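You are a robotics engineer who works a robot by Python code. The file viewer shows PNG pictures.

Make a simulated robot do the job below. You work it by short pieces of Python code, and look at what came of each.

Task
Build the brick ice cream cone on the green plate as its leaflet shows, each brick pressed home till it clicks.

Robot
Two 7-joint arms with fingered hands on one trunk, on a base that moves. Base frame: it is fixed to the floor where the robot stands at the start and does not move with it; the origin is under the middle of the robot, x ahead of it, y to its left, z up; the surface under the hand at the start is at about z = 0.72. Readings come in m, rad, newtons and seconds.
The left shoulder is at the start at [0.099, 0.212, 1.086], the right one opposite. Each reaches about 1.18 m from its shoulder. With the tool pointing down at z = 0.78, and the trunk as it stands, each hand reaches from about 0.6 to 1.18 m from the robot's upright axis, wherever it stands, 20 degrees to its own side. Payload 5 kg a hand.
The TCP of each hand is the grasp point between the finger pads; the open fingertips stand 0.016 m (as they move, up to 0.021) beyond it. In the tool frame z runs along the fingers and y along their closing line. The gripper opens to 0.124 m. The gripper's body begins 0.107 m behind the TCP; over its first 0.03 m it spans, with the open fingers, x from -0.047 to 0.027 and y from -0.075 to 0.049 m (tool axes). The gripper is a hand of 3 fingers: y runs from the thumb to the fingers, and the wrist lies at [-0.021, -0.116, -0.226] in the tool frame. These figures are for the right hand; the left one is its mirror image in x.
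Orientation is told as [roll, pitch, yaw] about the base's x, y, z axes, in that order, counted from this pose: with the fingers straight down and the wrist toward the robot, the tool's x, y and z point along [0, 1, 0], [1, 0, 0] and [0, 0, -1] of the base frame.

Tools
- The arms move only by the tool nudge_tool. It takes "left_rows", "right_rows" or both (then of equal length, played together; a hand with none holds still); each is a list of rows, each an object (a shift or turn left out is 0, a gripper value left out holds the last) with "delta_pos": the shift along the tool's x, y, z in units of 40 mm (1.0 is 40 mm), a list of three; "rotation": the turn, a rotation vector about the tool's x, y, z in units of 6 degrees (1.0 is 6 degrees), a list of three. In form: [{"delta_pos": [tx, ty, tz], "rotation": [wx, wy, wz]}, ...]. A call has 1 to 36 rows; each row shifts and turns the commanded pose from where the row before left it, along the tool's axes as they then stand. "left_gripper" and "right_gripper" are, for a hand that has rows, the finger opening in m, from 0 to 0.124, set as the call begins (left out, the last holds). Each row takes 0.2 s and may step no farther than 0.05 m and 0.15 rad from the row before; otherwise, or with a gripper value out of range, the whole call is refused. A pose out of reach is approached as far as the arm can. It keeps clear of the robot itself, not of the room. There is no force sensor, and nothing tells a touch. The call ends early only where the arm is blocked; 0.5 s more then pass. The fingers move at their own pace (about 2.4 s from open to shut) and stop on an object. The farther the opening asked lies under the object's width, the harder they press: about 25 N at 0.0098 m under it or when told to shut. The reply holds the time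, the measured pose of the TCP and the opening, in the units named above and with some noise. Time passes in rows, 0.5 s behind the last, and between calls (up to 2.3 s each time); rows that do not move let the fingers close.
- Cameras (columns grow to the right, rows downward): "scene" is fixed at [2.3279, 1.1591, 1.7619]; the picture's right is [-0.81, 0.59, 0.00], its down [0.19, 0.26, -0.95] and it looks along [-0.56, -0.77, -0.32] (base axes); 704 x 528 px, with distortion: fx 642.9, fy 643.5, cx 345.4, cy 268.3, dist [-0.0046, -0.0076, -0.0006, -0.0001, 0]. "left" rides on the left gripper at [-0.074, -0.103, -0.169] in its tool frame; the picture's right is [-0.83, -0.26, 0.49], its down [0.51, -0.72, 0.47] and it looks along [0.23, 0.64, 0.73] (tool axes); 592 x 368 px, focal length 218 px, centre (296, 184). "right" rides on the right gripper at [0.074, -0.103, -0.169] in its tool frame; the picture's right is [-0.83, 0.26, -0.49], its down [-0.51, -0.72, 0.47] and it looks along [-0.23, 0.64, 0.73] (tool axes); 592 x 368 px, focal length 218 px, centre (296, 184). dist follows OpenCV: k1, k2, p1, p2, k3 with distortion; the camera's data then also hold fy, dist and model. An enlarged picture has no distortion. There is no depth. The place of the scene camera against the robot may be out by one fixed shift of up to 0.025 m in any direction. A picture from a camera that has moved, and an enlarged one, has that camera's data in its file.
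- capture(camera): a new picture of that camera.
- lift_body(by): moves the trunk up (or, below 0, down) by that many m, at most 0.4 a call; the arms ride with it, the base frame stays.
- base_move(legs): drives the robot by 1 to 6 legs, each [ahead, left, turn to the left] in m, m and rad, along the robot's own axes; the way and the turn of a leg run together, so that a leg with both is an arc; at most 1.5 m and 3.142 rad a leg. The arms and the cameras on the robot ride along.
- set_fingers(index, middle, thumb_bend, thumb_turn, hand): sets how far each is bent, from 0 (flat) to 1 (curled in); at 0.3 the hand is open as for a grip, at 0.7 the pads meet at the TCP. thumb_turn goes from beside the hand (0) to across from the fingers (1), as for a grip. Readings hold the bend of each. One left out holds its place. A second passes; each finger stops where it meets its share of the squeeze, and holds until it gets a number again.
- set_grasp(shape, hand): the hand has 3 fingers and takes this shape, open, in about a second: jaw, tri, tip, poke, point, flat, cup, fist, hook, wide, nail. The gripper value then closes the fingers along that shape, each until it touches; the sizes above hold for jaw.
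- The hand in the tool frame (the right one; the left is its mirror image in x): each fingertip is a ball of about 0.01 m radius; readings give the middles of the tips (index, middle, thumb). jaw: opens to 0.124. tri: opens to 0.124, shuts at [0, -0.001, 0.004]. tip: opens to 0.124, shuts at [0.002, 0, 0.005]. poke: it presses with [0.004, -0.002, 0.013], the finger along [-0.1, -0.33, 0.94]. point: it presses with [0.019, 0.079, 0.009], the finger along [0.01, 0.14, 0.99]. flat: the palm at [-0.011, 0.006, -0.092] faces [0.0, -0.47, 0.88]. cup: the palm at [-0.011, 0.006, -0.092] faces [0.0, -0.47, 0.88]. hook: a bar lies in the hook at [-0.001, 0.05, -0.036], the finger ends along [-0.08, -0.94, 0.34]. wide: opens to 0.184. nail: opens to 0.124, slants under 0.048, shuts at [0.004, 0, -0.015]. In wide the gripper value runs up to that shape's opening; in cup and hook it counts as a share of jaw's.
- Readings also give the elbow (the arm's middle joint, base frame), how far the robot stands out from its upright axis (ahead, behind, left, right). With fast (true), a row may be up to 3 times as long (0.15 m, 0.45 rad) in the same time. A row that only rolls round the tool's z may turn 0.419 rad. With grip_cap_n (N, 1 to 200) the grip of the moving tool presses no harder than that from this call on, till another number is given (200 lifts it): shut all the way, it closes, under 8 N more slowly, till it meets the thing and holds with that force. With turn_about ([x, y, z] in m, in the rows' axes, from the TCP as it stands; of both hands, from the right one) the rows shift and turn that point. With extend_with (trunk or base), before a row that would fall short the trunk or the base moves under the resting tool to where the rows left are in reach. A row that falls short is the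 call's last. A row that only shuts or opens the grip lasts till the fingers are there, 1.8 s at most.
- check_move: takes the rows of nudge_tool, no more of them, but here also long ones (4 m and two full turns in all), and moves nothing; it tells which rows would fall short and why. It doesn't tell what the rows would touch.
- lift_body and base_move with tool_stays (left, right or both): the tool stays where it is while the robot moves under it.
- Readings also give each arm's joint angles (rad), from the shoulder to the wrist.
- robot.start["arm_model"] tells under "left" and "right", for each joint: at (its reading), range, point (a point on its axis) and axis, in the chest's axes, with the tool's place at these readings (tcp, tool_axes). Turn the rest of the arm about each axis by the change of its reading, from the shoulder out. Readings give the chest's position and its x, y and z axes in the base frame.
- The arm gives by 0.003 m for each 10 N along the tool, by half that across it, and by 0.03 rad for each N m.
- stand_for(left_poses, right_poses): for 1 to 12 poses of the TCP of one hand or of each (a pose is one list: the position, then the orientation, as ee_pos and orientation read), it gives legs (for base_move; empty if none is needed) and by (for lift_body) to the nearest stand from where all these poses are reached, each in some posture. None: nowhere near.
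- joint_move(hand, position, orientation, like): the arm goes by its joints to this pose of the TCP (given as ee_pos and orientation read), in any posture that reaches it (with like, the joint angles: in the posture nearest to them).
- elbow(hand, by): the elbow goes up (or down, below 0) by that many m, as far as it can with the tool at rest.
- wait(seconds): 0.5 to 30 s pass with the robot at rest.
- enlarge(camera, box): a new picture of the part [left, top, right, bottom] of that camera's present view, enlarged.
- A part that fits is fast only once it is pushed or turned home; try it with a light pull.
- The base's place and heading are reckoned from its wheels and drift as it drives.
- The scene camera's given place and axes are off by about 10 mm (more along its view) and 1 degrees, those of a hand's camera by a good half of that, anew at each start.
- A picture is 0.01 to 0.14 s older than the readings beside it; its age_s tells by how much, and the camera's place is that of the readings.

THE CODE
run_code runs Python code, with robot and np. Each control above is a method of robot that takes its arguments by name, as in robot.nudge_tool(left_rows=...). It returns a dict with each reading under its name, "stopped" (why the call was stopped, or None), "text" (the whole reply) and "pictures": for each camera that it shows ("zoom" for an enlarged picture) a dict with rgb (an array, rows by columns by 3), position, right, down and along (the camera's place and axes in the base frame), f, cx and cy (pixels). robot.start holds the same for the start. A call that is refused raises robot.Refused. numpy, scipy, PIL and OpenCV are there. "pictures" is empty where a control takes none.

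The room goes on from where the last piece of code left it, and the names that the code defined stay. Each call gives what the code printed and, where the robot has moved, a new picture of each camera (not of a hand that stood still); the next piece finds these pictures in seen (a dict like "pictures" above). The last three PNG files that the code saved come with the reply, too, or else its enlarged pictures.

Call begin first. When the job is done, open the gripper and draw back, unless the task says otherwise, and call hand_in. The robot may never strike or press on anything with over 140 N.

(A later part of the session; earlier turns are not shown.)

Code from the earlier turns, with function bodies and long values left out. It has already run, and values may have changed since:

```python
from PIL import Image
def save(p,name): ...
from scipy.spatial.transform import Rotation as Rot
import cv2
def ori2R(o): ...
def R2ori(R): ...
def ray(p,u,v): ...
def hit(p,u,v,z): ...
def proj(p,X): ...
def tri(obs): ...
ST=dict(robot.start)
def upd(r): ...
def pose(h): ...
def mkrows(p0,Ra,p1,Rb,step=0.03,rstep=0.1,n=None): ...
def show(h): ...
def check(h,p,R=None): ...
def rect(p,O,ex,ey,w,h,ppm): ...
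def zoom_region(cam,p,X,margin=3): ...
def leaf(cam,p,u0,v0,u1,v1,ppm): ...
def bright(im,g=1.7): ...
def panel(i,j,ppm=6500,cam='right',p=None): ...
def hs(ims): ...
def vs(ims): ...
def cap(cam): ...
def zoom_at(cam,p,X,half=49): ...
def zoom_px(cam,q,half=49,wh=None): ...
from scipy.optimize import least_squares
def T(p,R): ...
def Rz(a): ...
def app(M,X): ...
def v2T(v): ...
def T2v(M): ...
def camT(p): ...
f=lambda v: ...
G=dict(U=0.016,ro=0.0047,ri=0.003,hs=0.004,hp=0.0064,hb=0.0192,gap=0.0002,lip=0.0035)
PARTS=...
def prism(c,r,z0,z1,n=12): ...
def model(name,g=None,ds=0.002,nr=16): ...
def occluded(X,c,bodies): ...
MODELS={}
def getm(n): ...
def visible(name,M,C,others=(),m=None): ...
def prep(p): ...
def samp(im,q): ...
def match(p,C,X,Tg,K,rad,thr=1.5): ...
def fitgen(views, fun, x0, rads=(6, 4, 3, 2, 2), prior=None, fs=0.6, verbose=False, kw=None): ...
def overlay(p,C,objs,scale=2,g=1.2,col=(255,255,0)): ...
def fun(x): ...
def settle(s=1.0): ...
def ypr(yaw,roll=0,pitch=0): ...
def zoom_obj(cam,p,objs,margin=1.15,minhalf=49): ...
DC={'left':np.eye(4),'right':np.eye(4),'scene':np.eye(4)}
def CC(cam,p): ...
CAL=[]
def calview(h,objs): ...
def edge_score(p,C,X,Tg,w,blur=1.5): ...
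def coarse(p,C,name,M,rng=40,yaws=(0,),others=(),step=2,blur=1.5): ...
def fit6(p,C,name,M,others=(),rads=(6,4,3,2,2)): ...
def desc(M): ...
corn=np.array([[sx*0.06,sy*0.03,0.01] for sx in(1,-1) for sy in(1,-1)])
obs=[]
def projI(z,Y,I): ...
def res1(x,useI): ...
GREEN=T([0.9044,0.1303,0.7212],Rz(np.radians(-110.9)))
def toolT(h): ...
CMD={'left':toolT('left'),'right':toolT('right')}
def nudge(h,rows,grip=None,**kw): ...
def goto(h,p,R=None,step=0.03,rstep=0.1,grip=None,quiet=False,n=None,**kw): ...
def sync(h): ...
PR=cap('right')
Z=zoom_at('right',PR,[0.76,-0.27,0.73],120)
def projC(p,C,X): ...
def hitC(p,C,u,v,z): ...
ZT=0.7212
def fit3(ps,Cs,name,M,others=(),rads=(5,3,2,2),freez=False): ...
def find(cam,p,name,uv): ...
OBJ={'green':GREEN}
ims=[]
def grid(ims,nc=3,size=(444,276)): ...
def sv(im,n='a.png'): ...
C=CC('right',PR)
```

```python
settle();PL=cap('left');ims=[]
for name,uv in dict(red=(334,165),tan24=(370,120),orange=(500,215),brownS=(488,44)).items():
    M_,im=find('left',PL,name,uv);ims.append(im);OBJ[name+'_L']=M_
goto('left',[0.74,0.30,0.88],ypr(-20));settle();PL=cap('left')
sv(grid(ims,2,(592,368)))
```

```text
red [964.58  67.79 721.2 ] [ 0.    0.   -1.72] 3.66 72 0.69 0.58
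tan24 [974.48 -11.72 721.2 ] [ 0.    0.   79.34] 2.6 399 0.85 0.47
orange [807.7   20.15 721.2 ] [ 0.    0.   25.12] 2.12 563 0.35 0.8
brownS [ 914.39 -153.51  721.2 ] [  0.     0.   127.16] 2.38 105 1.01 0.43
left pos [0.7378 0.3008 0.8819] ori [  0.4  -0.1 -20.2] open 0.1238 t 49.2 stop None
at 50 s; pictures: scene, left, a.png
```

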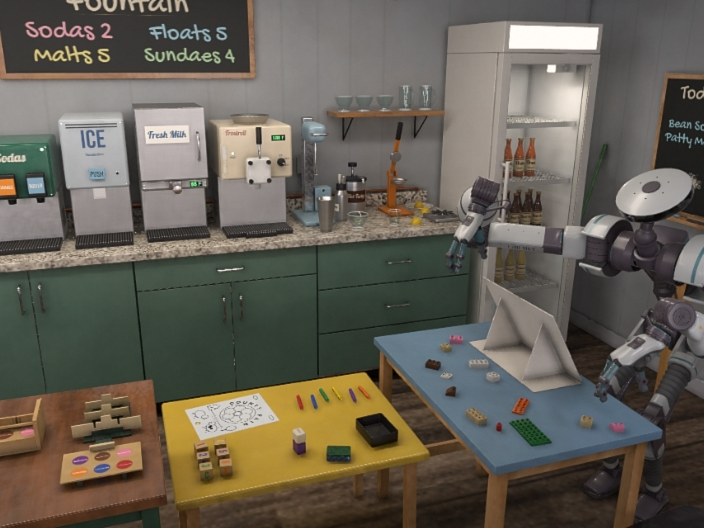

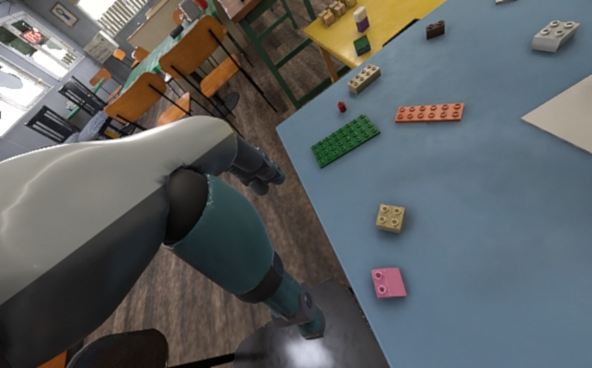

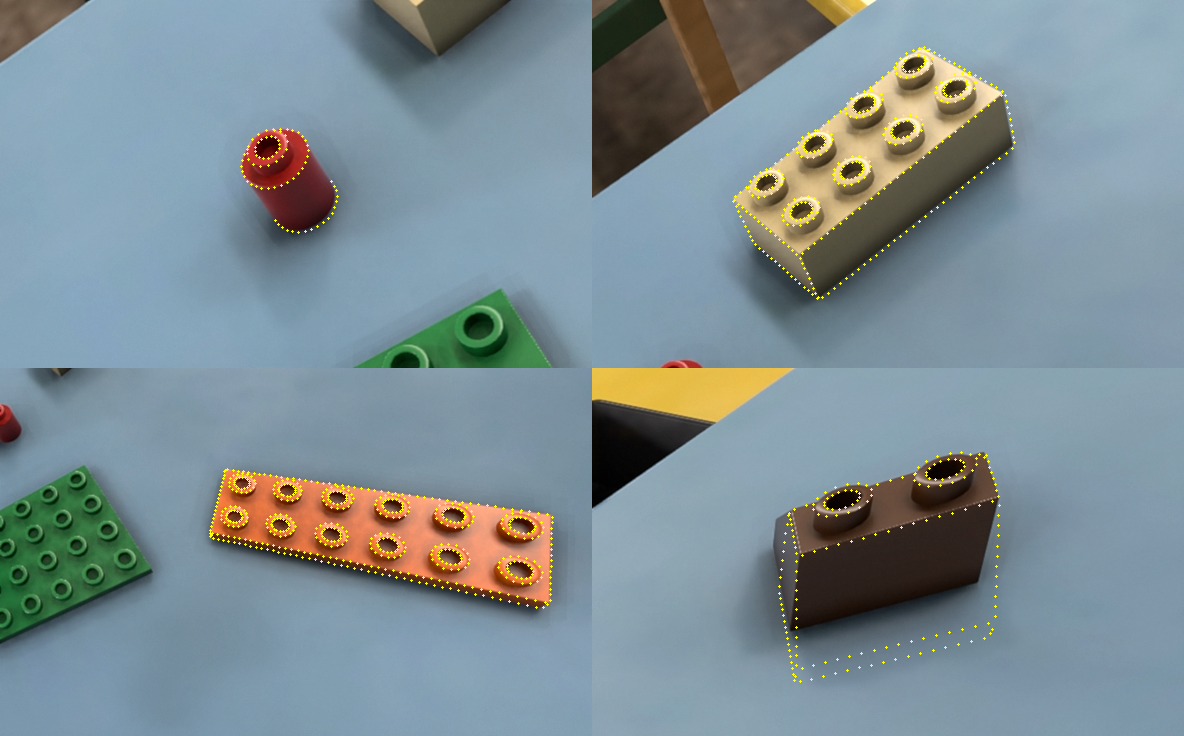

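```python
ims=[];zs={}
for name,uv in dict(tanA=(391,215),pinkS=(386,282)).items():
    OBJ[name],im=find('left',PL,name,uv);ims.append(im)
    zs[name]=[zoom_obj('left',PL,[(name,OBJ[name])])]
for p_,y_ in (([0.68,0.22,0.80],-20),([0.70,0.29,0.79],-55)):
    goto('left',p_,ypr(y_));settle();PL=cap('left')
    for name in zs: zs[name].append(zoom_obj('left',PL,[(name,OBJ[name])]))
for name in zs:
  for z in zs[name]:
    C=CC('left',z);M1,sc=coarse(z,C,name,OBJ[name],10,(0,),step=1)
    def fun(x):
        return [C],[[(name,M1@v2T(np.r_[x[:3],0,0,x[3]]),True)]],dict(G,hb=x[4],hs=x[5],gap=x[6],lip=x[7])
    x,info=fitgen([z],fun,np.r_[np.zeros(4),0.0192,G['hs'],G['gap'],G['lip']],(8,6,4,3,2,2))
    print(name,desc(M1@v2T(np.r_[x[:3],0,0,x[3]])),x[4:]*1000,info['sd'][4:]*1000,info['med'],info['inl'])
    ims.append(overlay(z,C,[(name,M1)],1))
sv(grid(ims,3,(592,368)))
```

```text
tanA [730.42 201.24 721.2 ] [ 0.    0.   27.28] 3.65 245 0.3 0.89
pinkS [679.45 269.   721.2 ] [   0.      0.   -125.11] 3.84 193 0.53 0.7
left pos [0.6781 0.221  0.8   ] ori [  0.4   0.1 -20.1] open 0.1238 t 51.6 stop None
left pos [0.6987 0.2907 0.7907] ori [  0.2   0.3 -55.1] open 0.1238 t 54.4 stop None
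tanA [730.66 201.11 720.48] [ 0.    0.   27.27] [19.3832  4.14    0.2415  3.5   ] [0.2908 0.073  0.0286 0.    ] 0.23834182956829808 0.9352226720647774
tanA [731.02 200.81 720.98] [ 0.    0.   27.24] [18.8897  4.1583  0.2257  3.5   ] [0.1754 0.0422 0.0301 0.    ] 0.23773173635048606 0.9402390438247012
tanA [731.39 201.62 719.79] [ 0.    0.   27.41] [18.9953  4.156   0.2679  3.5   ] [0.14   0.0425 0.0334 0.    ] 0.20866186898554878 0.8688524590163934
pinkS [679.26 268.96 728.26] [   0.     0.  -125.3] [13.1211  3.7395  0.267  -0.3015] [0.6463 0.1816 0.0401 0.6578] 0.3261880682227128 0.8486486486486486
pinkS [671.98 263.51 741.67] [   0.      0.   -125.32] [13.5437  5.595   0.938   1.8101] [0.7405 0.3761 0.3812 0.362 ] 0.10682153612493103 0.8222222222222222
pinkS [679.98 269.36 720.13] [   0.      0.   -125.09] [19.008   4.007   0.2346  6.5838] [0.2199 0.0658 0.0347 0.2385] 0.3242591693491004 0.8071065989847716
at 55 s; pictures: scene, left, a.png
```

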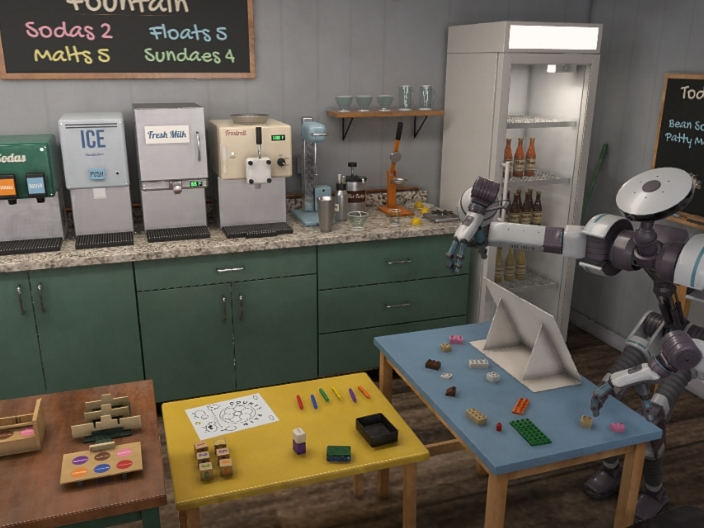

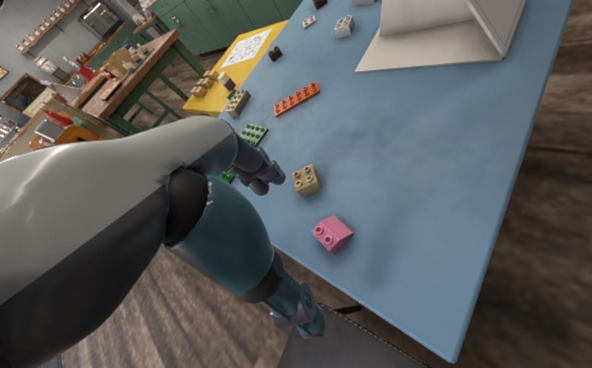

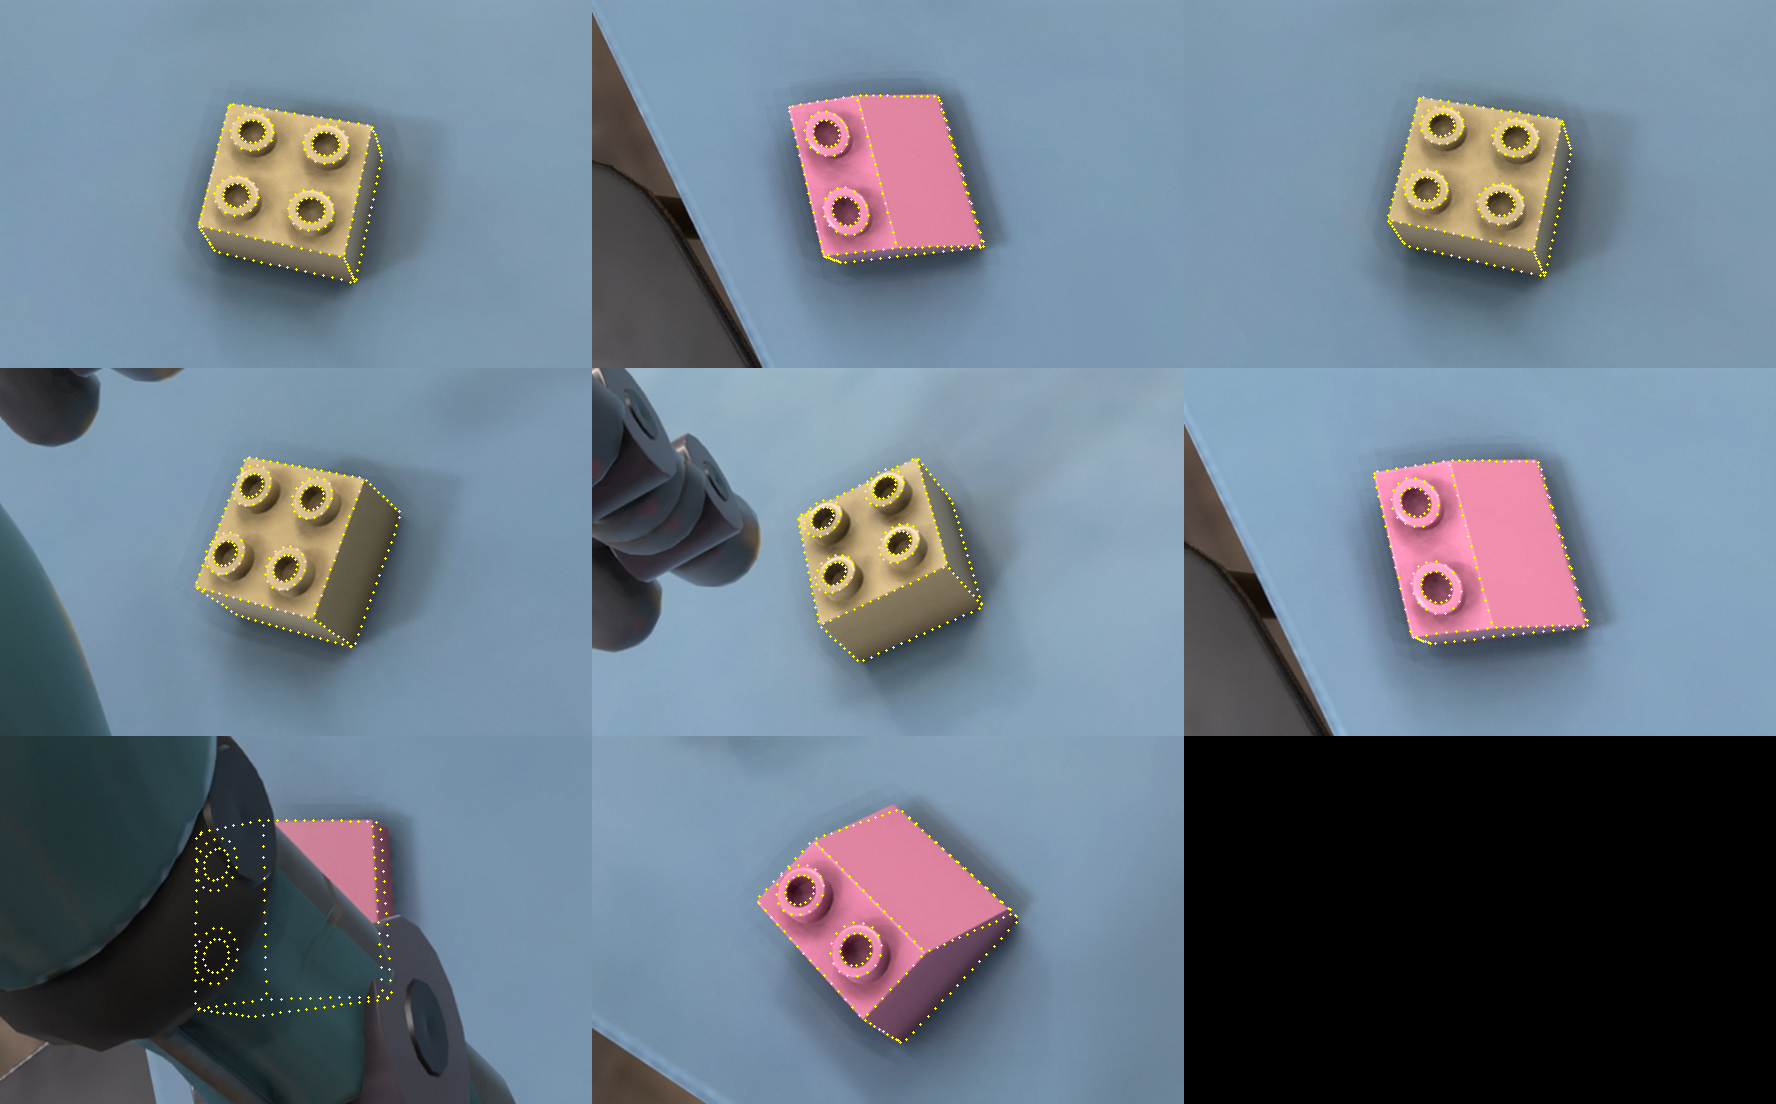

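```python
G.update(lip=0.0064,hs=0.0043,gap=0.00025);MODELS.clear();ZT=0.7203
Z0={'delta_pos':[0,0,0],'rotation':[0,0,0]}
def grip(h,w,n=3,**kw):
    r=nudge(h,[Z0]*n,w,**kw);return r
goto('left',[0.731,0.201,0.80],ypr(-62.7))
ims=[]
for shp in('jaw','tri','tip','nail'):
    upd(robot.set_grasp(shape=shp,hand='left'))
    for w in (0.06,0.045,0.032,0.016):
        grip('left',w,4);print(shp,w,ST['left_opening'],ST['left_fingertips'],ST['left_bend'])
        if w==0.032: ims.append(zoom_px('left',(290,230),90)['rgb'])
upd(robot.set_grasp(shape='jaw',hand='left'));grip('left',0.055);show('left')
sv(grid(ims,2,(592,368)))
```

```text
left pos [0.7296 0.2013 0.8006] ori [  0.    0.5 -62.8] open 0.1238 t 56.6 stop None
jaw 0.06 0.0603 [[-0.0085, 0.0392, 0.0049], [0.0151, 0.0399, 0.0051], [0.0001, -0.0414, 0.0028]] [0.51, 0.5, 0.5, 1.0]
jaw 0.045 0.0453 [[-0.0077, 0.0324, 0.005], [0.0155, 0.0324, 0.0051], [-0.0003, -0.0339, 0.0038]] [0.56, 0.55, 0.55, 1.0]
jaw 0.032 0.0307 [[-0.0093, 0.0249, 0.0049], [0.0147, 0.0254, 0.0052], [-0.0001, -0.0279, 0.0039]] [0.6, 0.6, 0.6, 1.0]
jaw 0.016 0.0144 [[-0.009, 0.0154, 0.0042], [0.0152, 0.017, 0.005], [0.0008, -0.0171, 0.003]] [0.66, 0.65, 0.66, 1.0]
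tri 0.06 0.0598 [[-0.0119, 0.0391, 0.0046], [0.0116, 0.0405, 0.0053], [0.0001, -0.0401, 0.0035]] [0.51, 0.51, 0.5, 1.0]
tri 0.045 0.0456 [[-0.0125, 0.0318, 0.0043], [0.0129, 0.0316, 0.0051], [0.0003, -0.0332, 0.0025]] [0.55, 0.55, 0.55, 1.0]
tri 0.032 0.0316 [[-0.0113, 0.0262, 0.0054], [0.0112, 0.0257, 0.0047], [0.0002, -0.0263, 0.0043]] [0.6, 0.6, 0.6, 1.0]
tri 0.016 0.0159 [[-0.0118, 0.0189, 0.006], [0.0124, 0.0175, 0.0042], [-0.0003, -0.0191, 0.0042]] [0.65, 0.65, 0.65, 1.0]
tip 0.06 0.0605 [[0.0001, 0.0396, 0.0051], [0.0132, -0.0043, -0.0553], [-0.0004, -0.0408, 0.0035]] [0.5, 0.93, 0.51, 1.0]
tip 0.045 0.0454 [[-0.0007, 0.0324, 0.0056], [0.0128, -0.0045, -0.0578], [0.0, -0.0331, 0.0037]] [0.55, 0.93, 0.56, 1.0]
tip 0.032 0.0303 [[-0.0019, 0.026, 0.0048], [0.0133, -0.0042, -0.0567], [0.0005, -0.0273, 0.0043]] [0.58, 0.93, 0.6, 1.0]
tip 0.016 0.0162 [[-0.0027, 0.0181, 0.0047], [0.0134, -0.0042, -0.0572], [0.0006, -0.0186, 0.0034]] [0.64, 0.93, 0.65, 1.0]
nail 0.06 0.06 [[-0.0009, 0.0392, -0.0051], [0.0134, -0.0042, -0.0572], [-0.0013, -0.0405, -0.0061]] [0.54, 0.93, 0.44, 1.0]
nail 0.045 0.0451 [[-0.0045, 0.032, -0.0142], [0.0134, -0.0042, -0.0572], [-0.0034, -0.0325, -0.0175]] [0.65, 0.93, 0.46, 1.0]
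nail 0.032 0.033 [[-0.0045, 0.0262, -0.0152], [0.0134, -0.0042, -0.0572], [-0.0032, -0.0275, -0.0171]] [0.71, 0.93, 0.5, 1.0]
nail 0.016 0.0175 [[-0.0045, 0.0183, -0.0145], [0.0134, -0.0042, -0.0572], [-0.0029, -0.0187, -0.0172]] [0.73, 0.93, 0.5, 1.0]
left pos [0.7293 0.2015 0.8005] ori [ -0.1   0.4 -62.7] open 0.0553 t 92.0 stop None
at 92 s; pictures: scene, left, a.png
```

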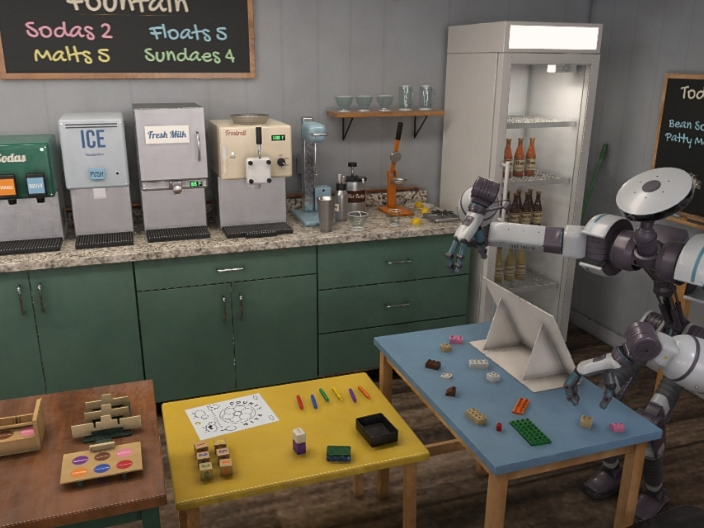

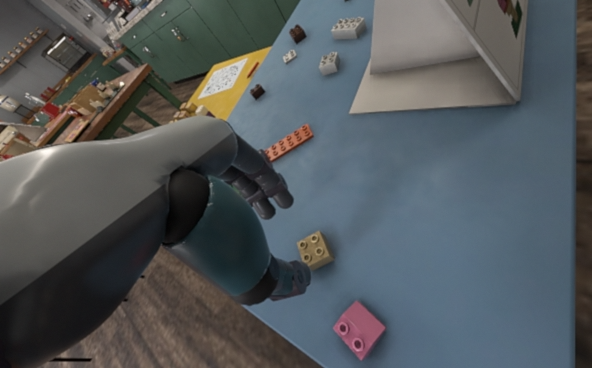

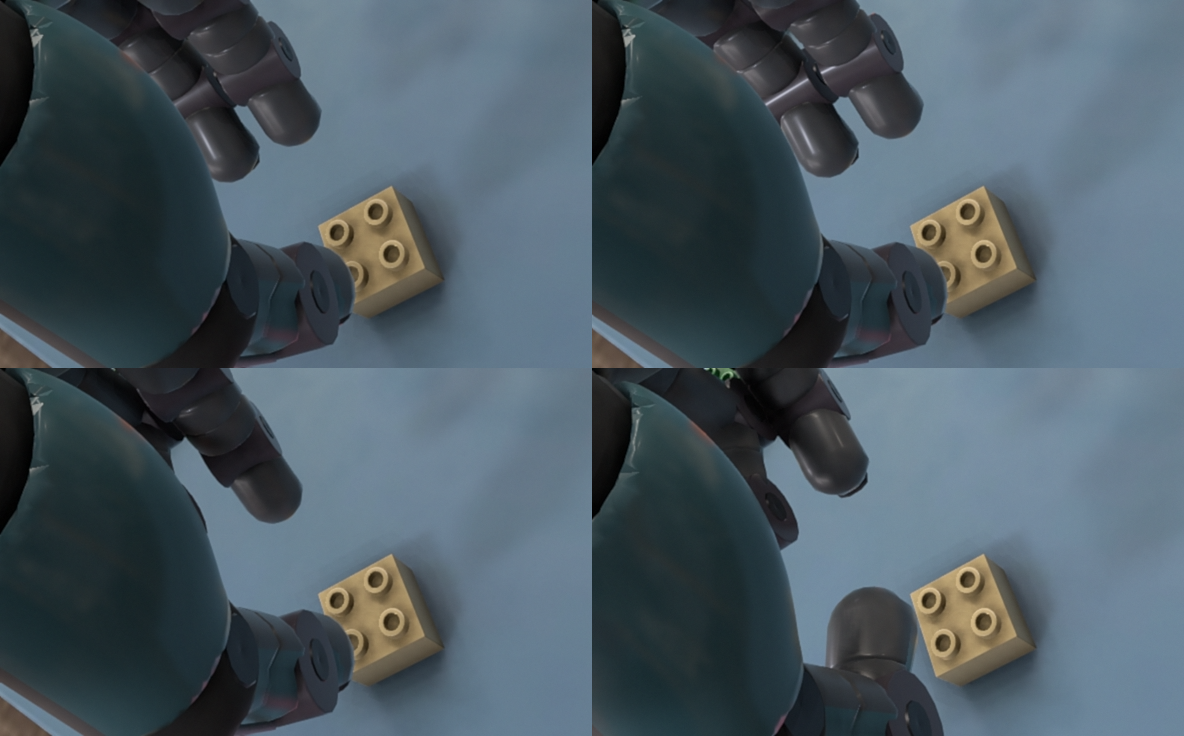

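```python
def perr(h,M):
    A=toolT(h);return M[:3,3]-A[:3,3],Rot.from_matrix(M[:3,:3]@A[:3,:3].T).as_rotvec()
def precise(h,M,tol=0.0003,rtol=0.002,it=4,step=0.02,verbose=True,wait=0.8):
    # move by the measured error, repeat
    for i in range(it):
        dp,dr=perr(h,M)
        if i>0 and np.linalg.norm(dp)<tol and np.linalg.norm(dr)<rtol: break
        r=goto(h,CMD[h][:3,3]+dp,Rot.from_rotvec(dr).as_matrix()@CMD[h][:3,:3],step=step,quiet=True)
        if r['stopped']: break
        settle(wait)
    dp,dr=perr(h,M)
    if verbose: print('precise',i,(dp*1000).round(2),np.degrees(dr).round(2))
def look(cam,name,M=None,others=(),rng=12,yaws=(0,),freez=True,margin=1.3):
    M=OBJ[name] if M is None else M
    p=cap(cam);z=zoom_obj(cam,p,[(name,M)],margin);C=CC(cam,z)
    M1,sc=coarse(z,C,name,M,rng,yaws,others,step=1 if rng<=14 else 2);M2,info=fit3([z],[C],name,M1,others,freez=False)
    if freez:
        M3,i3=fit3([z],[C],name,M2,others,freez=True);print(' z-free',desc(M3),round(i3['med'],2),round(i3['inl'],2))
    print(name,desc(M2),round(sc,2),info['n'],round(info['med'],2),round(info['inl'],2))
    return M2,overlay(z,C,[(name,M2)],1)
def yawof(M): return np.degrees(np.arctan2(M[1,0],M[0,0]))
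upd(robot.set_grasp(shape='tri',hand='left'));grip('left',0.052)
OBJ['tanA'][2,3]=ZT
precise('left',T([0.731,0.201,0.775],ypr(-62.7)))
OBJ['tanA'],im1=look('left','tanA')
c=OBJ['tanA'][:3,3]
precise('left',T([c[0],c[1],ZT+0.020],ypr(yawof(OBJ['tanA'])-90)),step=0.008)
M_,im2=look('left','tanA');print('in tool',desc(np.linalg.inv(toolT('left'))@M_))
zs_=zoom_at('scene',cap('scene'),c,58)
sv(grid([im1,im2,zs_['rgb']],3,(592,368)))
```

```text
precise 3 [ 0.5  0.3 -0.2] [ 0.13 -0.51 -0.02]
 z-free [725.77 203.68 727.45] [ 0.    0.   40.11] 0.14 0.67
tanA [731.78 202.26 720.3 ] [ 0.    0.   47.68] 0.01 7 1.2 0.29
precise 3 [ 0.68 -1.24  0.2 ] [ 0.04  0.04 -0.03]
 z-free [732.39 203.29 721.3 ] [ 0.    0.   44.53] 0.79 0.5
tanA [733.05 203.4  720.3 ] [ 0.    0.   44.95] 0.13 18 0.73 0.5
in tool [ 1.24  1.49 19.8 ] [-179.94   -0.      2.76]
at 106 s; pictures: scene, left, a.png
```

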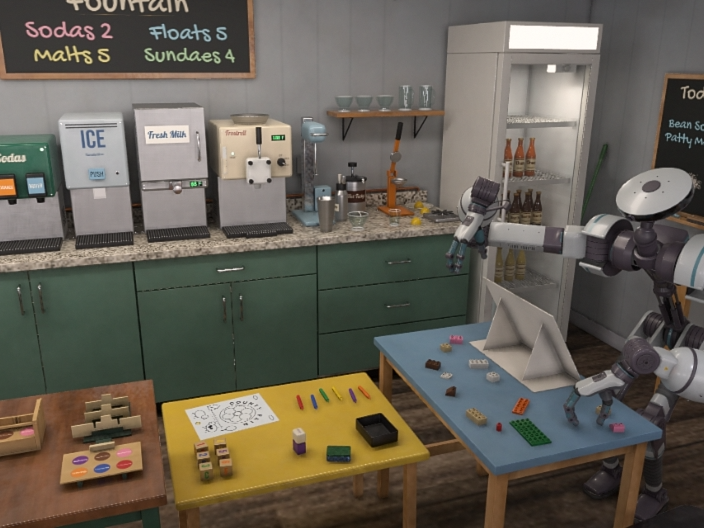

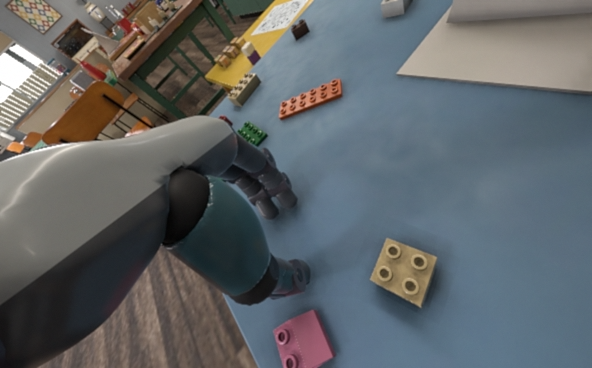

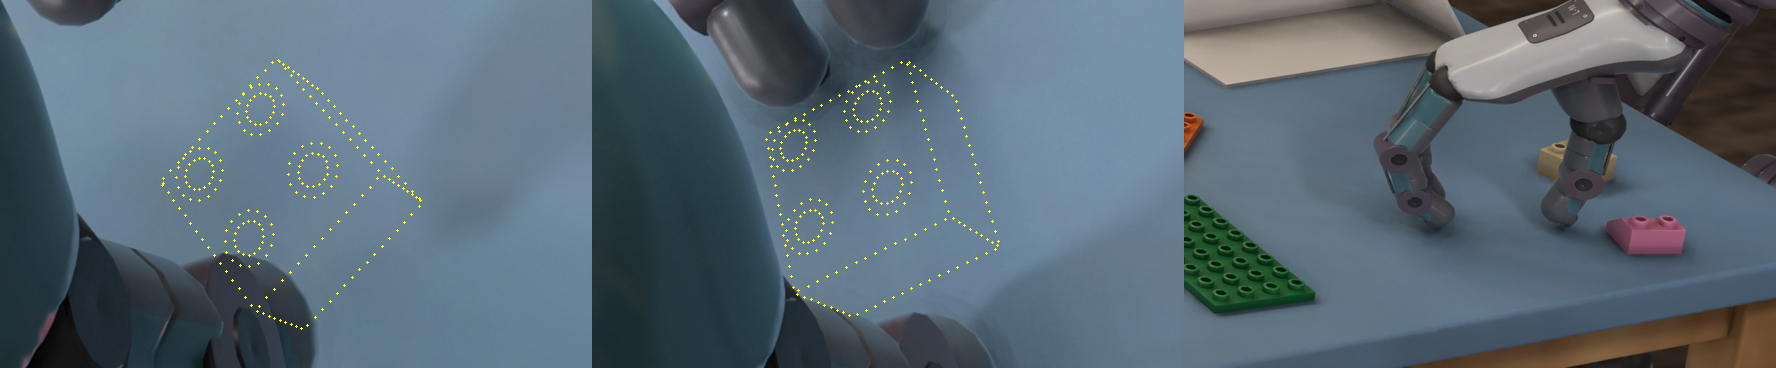

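```python
print(ST['left_joint angles'],desc(CMD['left']),desc(toolT('left')))
goto('left',CMD['left'][:3,3]+[0,0,0.06],step=0.01);settle()
PL=cap('left');C=CC('left',PL)
c=hitC(seen['left'],CC('left',seen['left']),404,266,ZT+0.0192);print(c)
uv=projC(PL,C,c[None])[0]
OBJ['tanA'],im1=find('left',PL,'tanA',uv)
OBJ['pinkS'][2,3]=ZT
M_,im2=look('left','pinkS')
OBJ['orange']=OBJ['orange_L'];OBJ['orange'][2,3]=ZT
M_,im3=look('left','orange')
sv(grid([im1,im2,im3],3,(592,368)))
z=robot.enlarge(camera='scene',box=[370,280,670,505]);save(z['pictures']['zoom'],'b.png')
```

```text
[1.288, 0.852, -0.635, 1.939, 1.096, -1.246, -0.005] [732.24 202.73 739.1 ] [179.94  -0.    47.67] [731.1 203.5 740.1] [179.94   0.    47.72]
left pos [0.7299 0.2027 0.7987] ori [  0.   -0.1 -42.3] open 0.0521 t 107.4 stop None
[0.6306 0.1916 0.7395]
tanA [632.04 192.62 720.3 ] [ 0.    0.   87.12] 3.84 246 0.4 0.83
 z-free [679.99 268.08 720.23] [   0.      0.   -125.15] 0.35 0.72
pinkS [679.97 268.06 720.3 ] [   0.      0.   -125.14] 3.82 191 0.33 0.72
 z-free [807.89  18.01 718.85] [ 0.    0.   24.99] 0.27 0.94
orange [806.67  19.19 720.3 ] [ 0.    0.   24.94] 3.27 561 0.46 0.73
at 108 s; pictures: scene, left, a.png, b.png
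```

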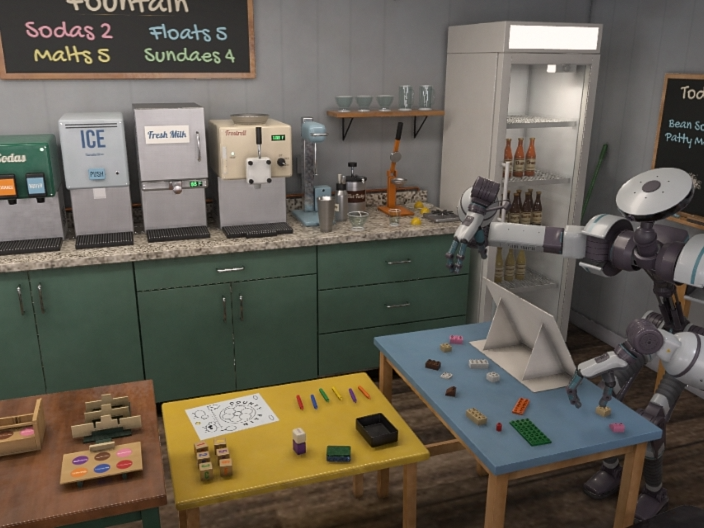

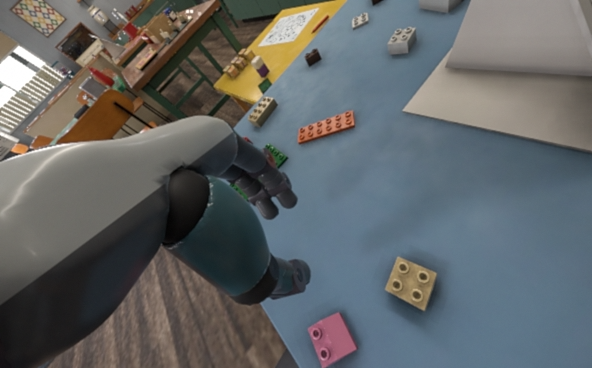

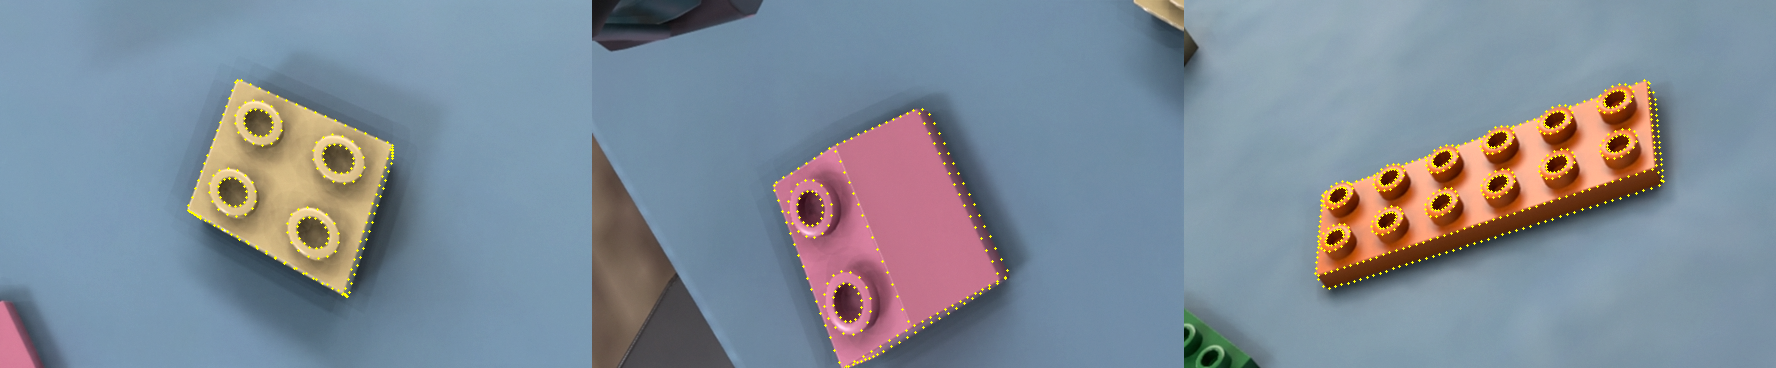

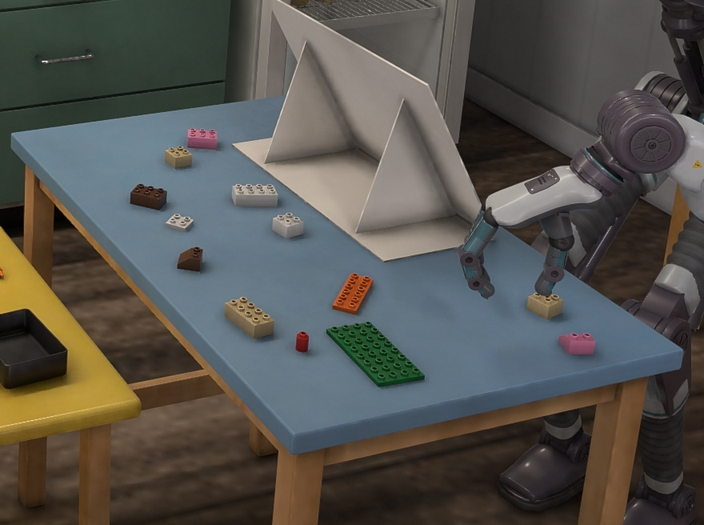

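```python
class Bad(Exception): pass
def look(cam,name,M=None,others=(),rng=12,yaws=(0,),margin=1.3,minsc=1.5):
    M=OBJ[name] if M is None else M
    p=cap(cam);z=zoom_obj(cam,p,[(name,M)],margin);C=CC(cam,z)
    M1,sc=coarse(z,C,name,M,rng,yaws,others,step=1 if rng<=14 else 2)
    if sc<minsc: sv(overlay(z,C,[(name,M)],1),'bad.png');raise Bad('%s not found, score %.2f'%(name,sc))
    M2,info=fit3([z],[C],name,M1,others,freez=False)
    M3,i3=fit3([z],[C],name,M2,others,freez=True)
    print(name,desc(M2),round(sc,2),info['n'],round(info['med'],2),round(info['inl'],2),'| z-free',(M3[:3,3]*1000).round(1),round(i3['med'],2))
    return M2,overlay(z,C,[(name,M2)],1)
c=OBJ['tanA'][:3,3];yw=yawof(OBJ['tanA'])-90
print(check('left',[c[0],c[1],0.745],ypr(yw)))
goto('left',[c[0],c[1],0.79],ypr(yw));settle()
OBJ['tanA'],im1=look('left','tanA');c=OBJ['tanA'][:3,3];yw=yawof(OBJ['tanA'])-90
precise('left',T([c[0],c[1],ZT+0.05],ypr(yw)),it=2)
OBJ['tanA'],im2=look('left','tanA');c=OBJ['tanA'][:3,3]
precise('left',T([c[0],c[1],ZT+0.020],ypr(yw)),step=0.008,it=3)
M_,im3=look('left','tanA');print('in tool',desc(np.linalg.inv(toolT('left'))@M_))
zs_=zoom_at('scene',cap('scene'),c,58)
sv(grid([im1,im2,im3,zs_['rgb']],2,(592,368)))
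```

```text
every row is in reach
left fingertips at the last pose, as now bent (base frame): [[0.668, 0.18, 0.741], [0.669, 0.204, 0.741], [0.596, 0.195, 0.743]]
left pos [0.631  0.1932 0.7915] ori [ 0.  -0.1 -2.7] open 0.0521 t 110.3 stop None
tanA [632.11 193.99 720.3 ] [ 0.    0.   87.03] 3.53 228 0.46 0.74 | z-free [632.3 194.1 720. ] 0.43
precise 1 [-0.39  0.69 -0.4 ] [ 0.13  0.34 -0.16]
tanA [631.49 192.83 720.3 ] [ 0.    0.   87.06] 3.57 230 0.43 0.7 | z-free [631.7 193.  719.9] 0.47
precise 2 [-1.11  0.33  0.5 ] [ 0.07  0.23 -0.28]
tanA [632.44 193.43 720.3 ] [ 0.    0.   87.05] 3.55 243 0.47 0.65 | z-free [632.9 193.8 719.6] 0.51
in tool [ 0.94 -0.28 19.5 ] [-179.77    0.06    0.26]
at 119 s; pictures: scene, left, a.png
```

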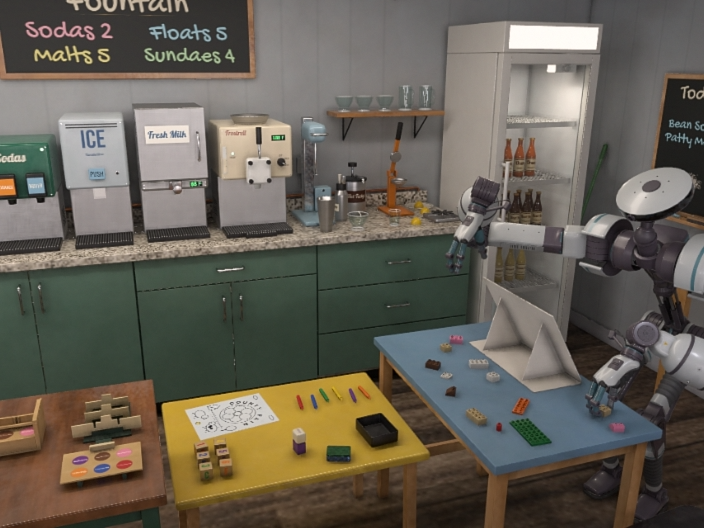

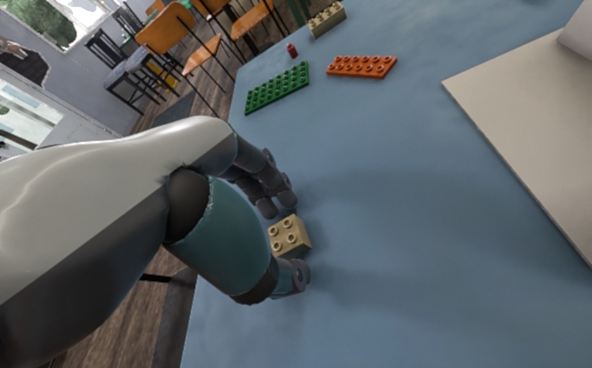

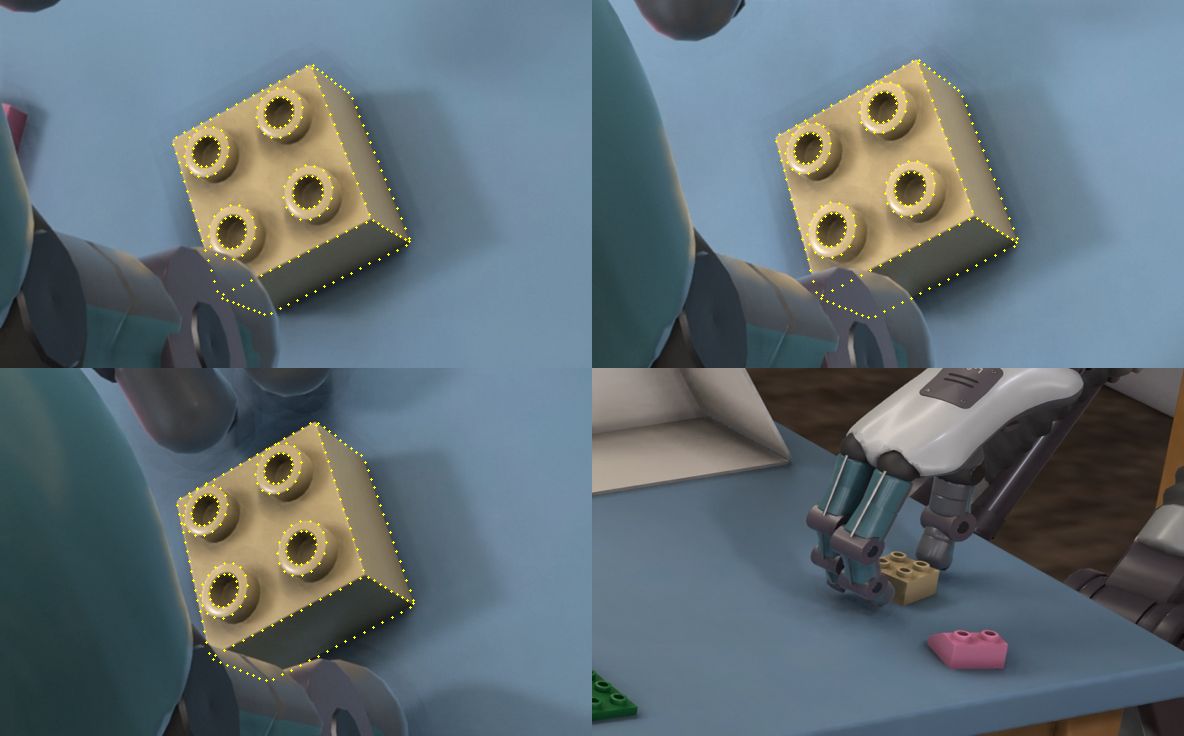

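```python
def inhand(h,name,H=None,rng=10,show_=True):
    # H: part pose in tool frame (guess)
    p=cap(h);Tl=toolT(h);M=Tl@H;z=zoom_obj(h,p,[(name,M)],1.3);C=CC(h,z)
    M1,sc=coarse(z,C,name,M,rng,(-3,0,3),step=1);M2,info=fit6(z,C,name,M1,rads=(6,4,3,2,2))
    H2=np.linalg.inv(Tl)@M2
    print('inhand',name,(H2[:3,3]*1000).round(2),np.degrees(Rot.from_matrix(H2[:3,:3]@H[:3,:3].T).as_rotvec()).round(2),'sc',round(sc,2),info['n'],round(info['med'],2),round(info['inl'],2),'sd',(info['sd']*[1e3,1e3,1e3,57,57,57]).round(2))
    return H2,overlay(z,C,[(name,M2)],1)
H0=np.linalg.inv(toolT('left'))@M_
grip('left',0.022,5);settle();show('left');print(ST['left_fingertips'])
H1,im1=inhand('left','tanA',H0,rng=16)
goto('left',CMD['left'][:3,3]+[0,0,0.05],step=0.008);settle();print(ST['left_fingertips'])
H2,im2=inhand('left','tanA',H1)
print(desc(toolT('left')@H2))
zs_=zoom_at('scene',cap('scene'),toolT('left')[:3,3],58)
sv(grid([im1,im2,zs_['rgb']],3,(592,368)))
```

```text
left pos [0.6326 0.1925 0.7398] ori [-0.1 -0.2 -2.7] open 0.0285 t 121.8 stop None
[[-0.0121, 0.0236, 0.0047], [0.0119, 0.0222, 0.0035], [-0.0005, -0.0229, 0.0029]]
inhand tanA [ 1.75  1.01 19.95] [ 1.34  0.99 -0.66] sc 2.39 202 0.36 0.89 sd [0.1  0.15 0.19 0.14 0.1  0.07]
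left pos [0.6323 0.1918 0.7906] ori [-0.1 -0.2 -2.8] open 0.0285 t 123.6 stop None
[[-0.0121, 0.0236, 0.0047], [0.0119, 0.0222, 0.0035], [-0.0005, -0.0229, 0.0029]]
inhand tanA [ 2.67  1.09 19.96] [-0.35  0.27 -0.29] sc 2.67 202 0.37 0.86 sd [0.11 0.17 0.2  0.14 0.11 0.07]
[633.7  194.59 770.34] [ 0.98 -1.25 87.99]
at 125 s; pictures: scene, left, a.png
```

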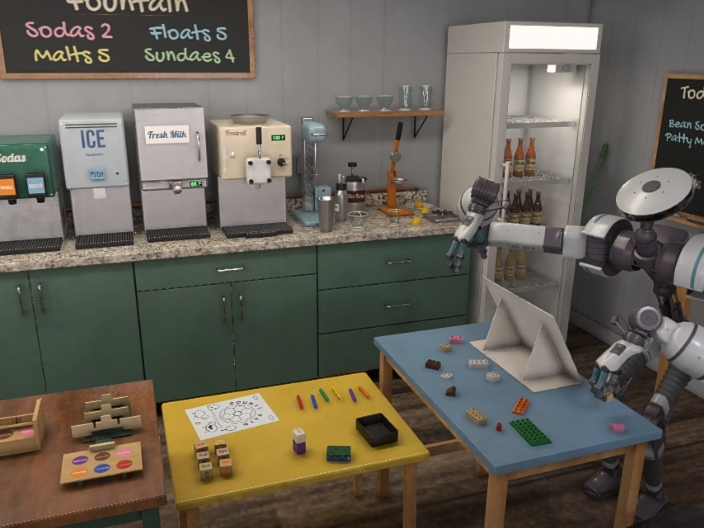

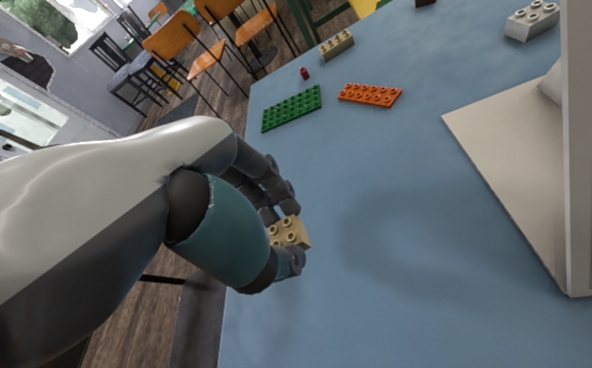

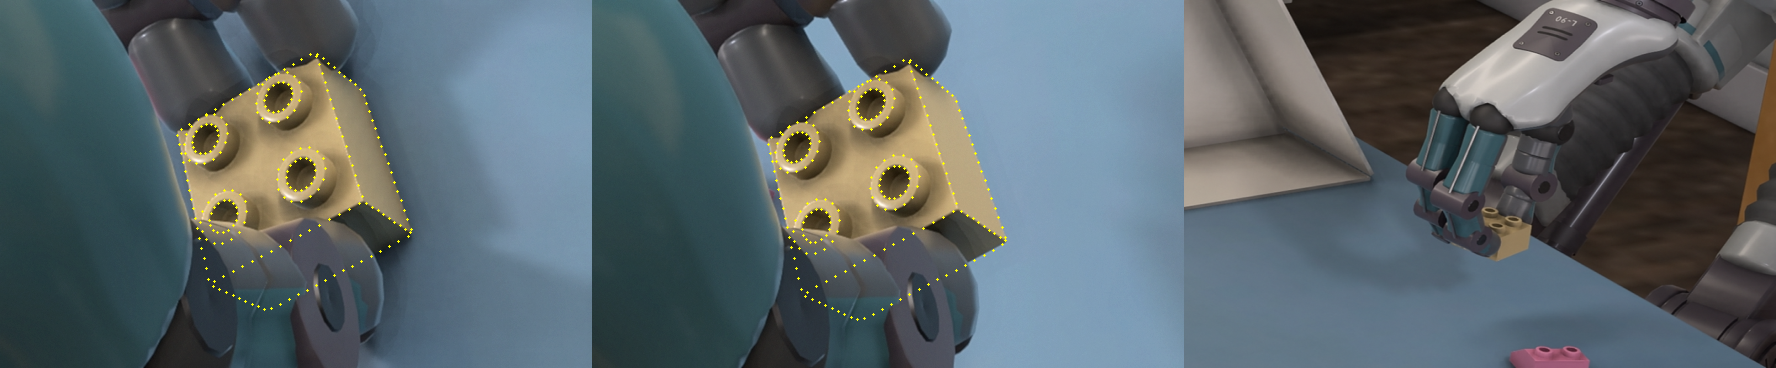

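```python
HELD=('tanA',H2)
OBJ['green'][2,3]=ZT;OBJ['tan24']=OBJ['tan24_L'];OBJ['red']=OBJ['red_L']
for n in('tan24','red'): OBJ[n][2,3]=ZT
goto('left',[0.80,0.19,0.80],ypr(-21));settle()
ims=[]
for n in('green','tan24','orange'):
    OBJ[n],im=look('left',n);ims.append(im)
PS=cap('scene')
sviews=[];names=['green','tan24','orange','pinkS']
pix=dict(green=(530,431),tan24=(476,414),orange=(521,405),pinkS=(617,427))
def cres(x):
    C=camT(PS)@v2T(x);return np.r_[np.concatenate([projC(PS,C,app(OBJ[n],[[0,0,getm(n)['h']*0.7]]))[0]-pix[n] for n in names]),x[:3]/0.02,x[3:]/0.02]
s=least_squares(cres,np.zeros(6));DC['scene']=v2T(s.x);print(s.x,s.fun)
for n in names:
    z=zoom_obj('scene',PS,[(n,OBJ[n])],minhalf=58);sviews.append(z)
print(sviews[0]['f'],sviews[0]['rgb'].shape)
# refine: camera 6 dof + each piece's small shift
M0s=[coarse(z,CC('scene',z),n,OBJ[n],16,(0,),step=1)[0] for z,n in zip(sviews,names)]
M0s=[fit3([z],[CC('scene',z)],n,M)[0] for z,n,M in zip(sviews,names,M0s)]
pts_=[app(M,getm(n)['P'][::20]) for n,M in zip(names,M0s)];q_=[projC(z,CC('scene',z),X) for z,X in zip(sviews,pts_)]
def cres2(x):
    return np.r_[np.concatenate([(projC(z,camT(z)@v2T(x),app(OBJ[n],getm(n)['P'][::20]))-q).ravel()/np.sqrt(len(q))*(3 if n=='green' else 1) for z,n,q in zip(sviews,names,q_)]),x[:3]/0.02,x[3:]/0.02]
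s=least_squares(cres2,s.x);DC['scene']=v2T(s.x);print(desc(DC['scene']))
for z,n in zip(sviews,names):
    M_,info=fit3([z],[CC('scene',z)],n,OBJ[n]);print(n,desc(M_),desc(OBJ[n]),info['med']);ims.append(overlay(z,CC('scene',z),[(n,M_)],1))
sv(grid(ims,3,(592,400)))
```

```text
left pos [0.7992 0.1898 0.8   ] ori [ -0.1   0.2 -21.1] open 0.0285 t 126.4 stop None
green [904.29 131.31 720.3 ] [   0.      0.   -111.09] 2.12 1011 0.34 0.85 | z-free [904.9 131.2 719.6] 0.32
tan24 [975.11 -12.   720.3 ] [ 0.    0.   79.12] 3.4 407 0.5 0.7 | z-free [977.9 -13.5 718.2] 0.31
orange [807.54  20.12 720.3 ] [ 0.   0.  25.1] 3.65 576 0.32 0.86 | z-free [807.8  19.8 719.7] 0.27
[ 0.0035 -0.002   0.0166  0.0053 -0.005  -0.02  ] [-0.6105  0.1027  0.7755  0.0501  0.2566  0.475  -0.3533 -0.6122  0.1744
 -0.1013  0.8317  0.2658 -0.2478 -1.0023]
3863.1 (525, 704, 3)
[-10.35   5.6   37.76] [ 0.68  0.48 -0.32]
green [904.08 131.29 720.3 ] [   0.      0.   -111.11] [904.29 131.31 720.3 ] [   0.      0.   -111.09] 0.3300445129438624
tan24 [976.38 -11.79 720.3 ] [ 0.    0.   79.37] [975.11 -12.   720.3 ] [ 0.    0.   79.12] 0.3293276187288486
orange [807.34  20.36 720.3 ] [ 0.    0.   25.01] [807.54  20.12 720.3 ] [ 0.   0.  25.1] 0.35118949596897614
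pinkS [679.86 269.29 720.3 ] [   0.      0.   -126.03] [679.45 269.   720.3 ] [   0.      0.   -125.11] 0.40791462506971565
at 127 s; pictures: scene, left, a.png
```

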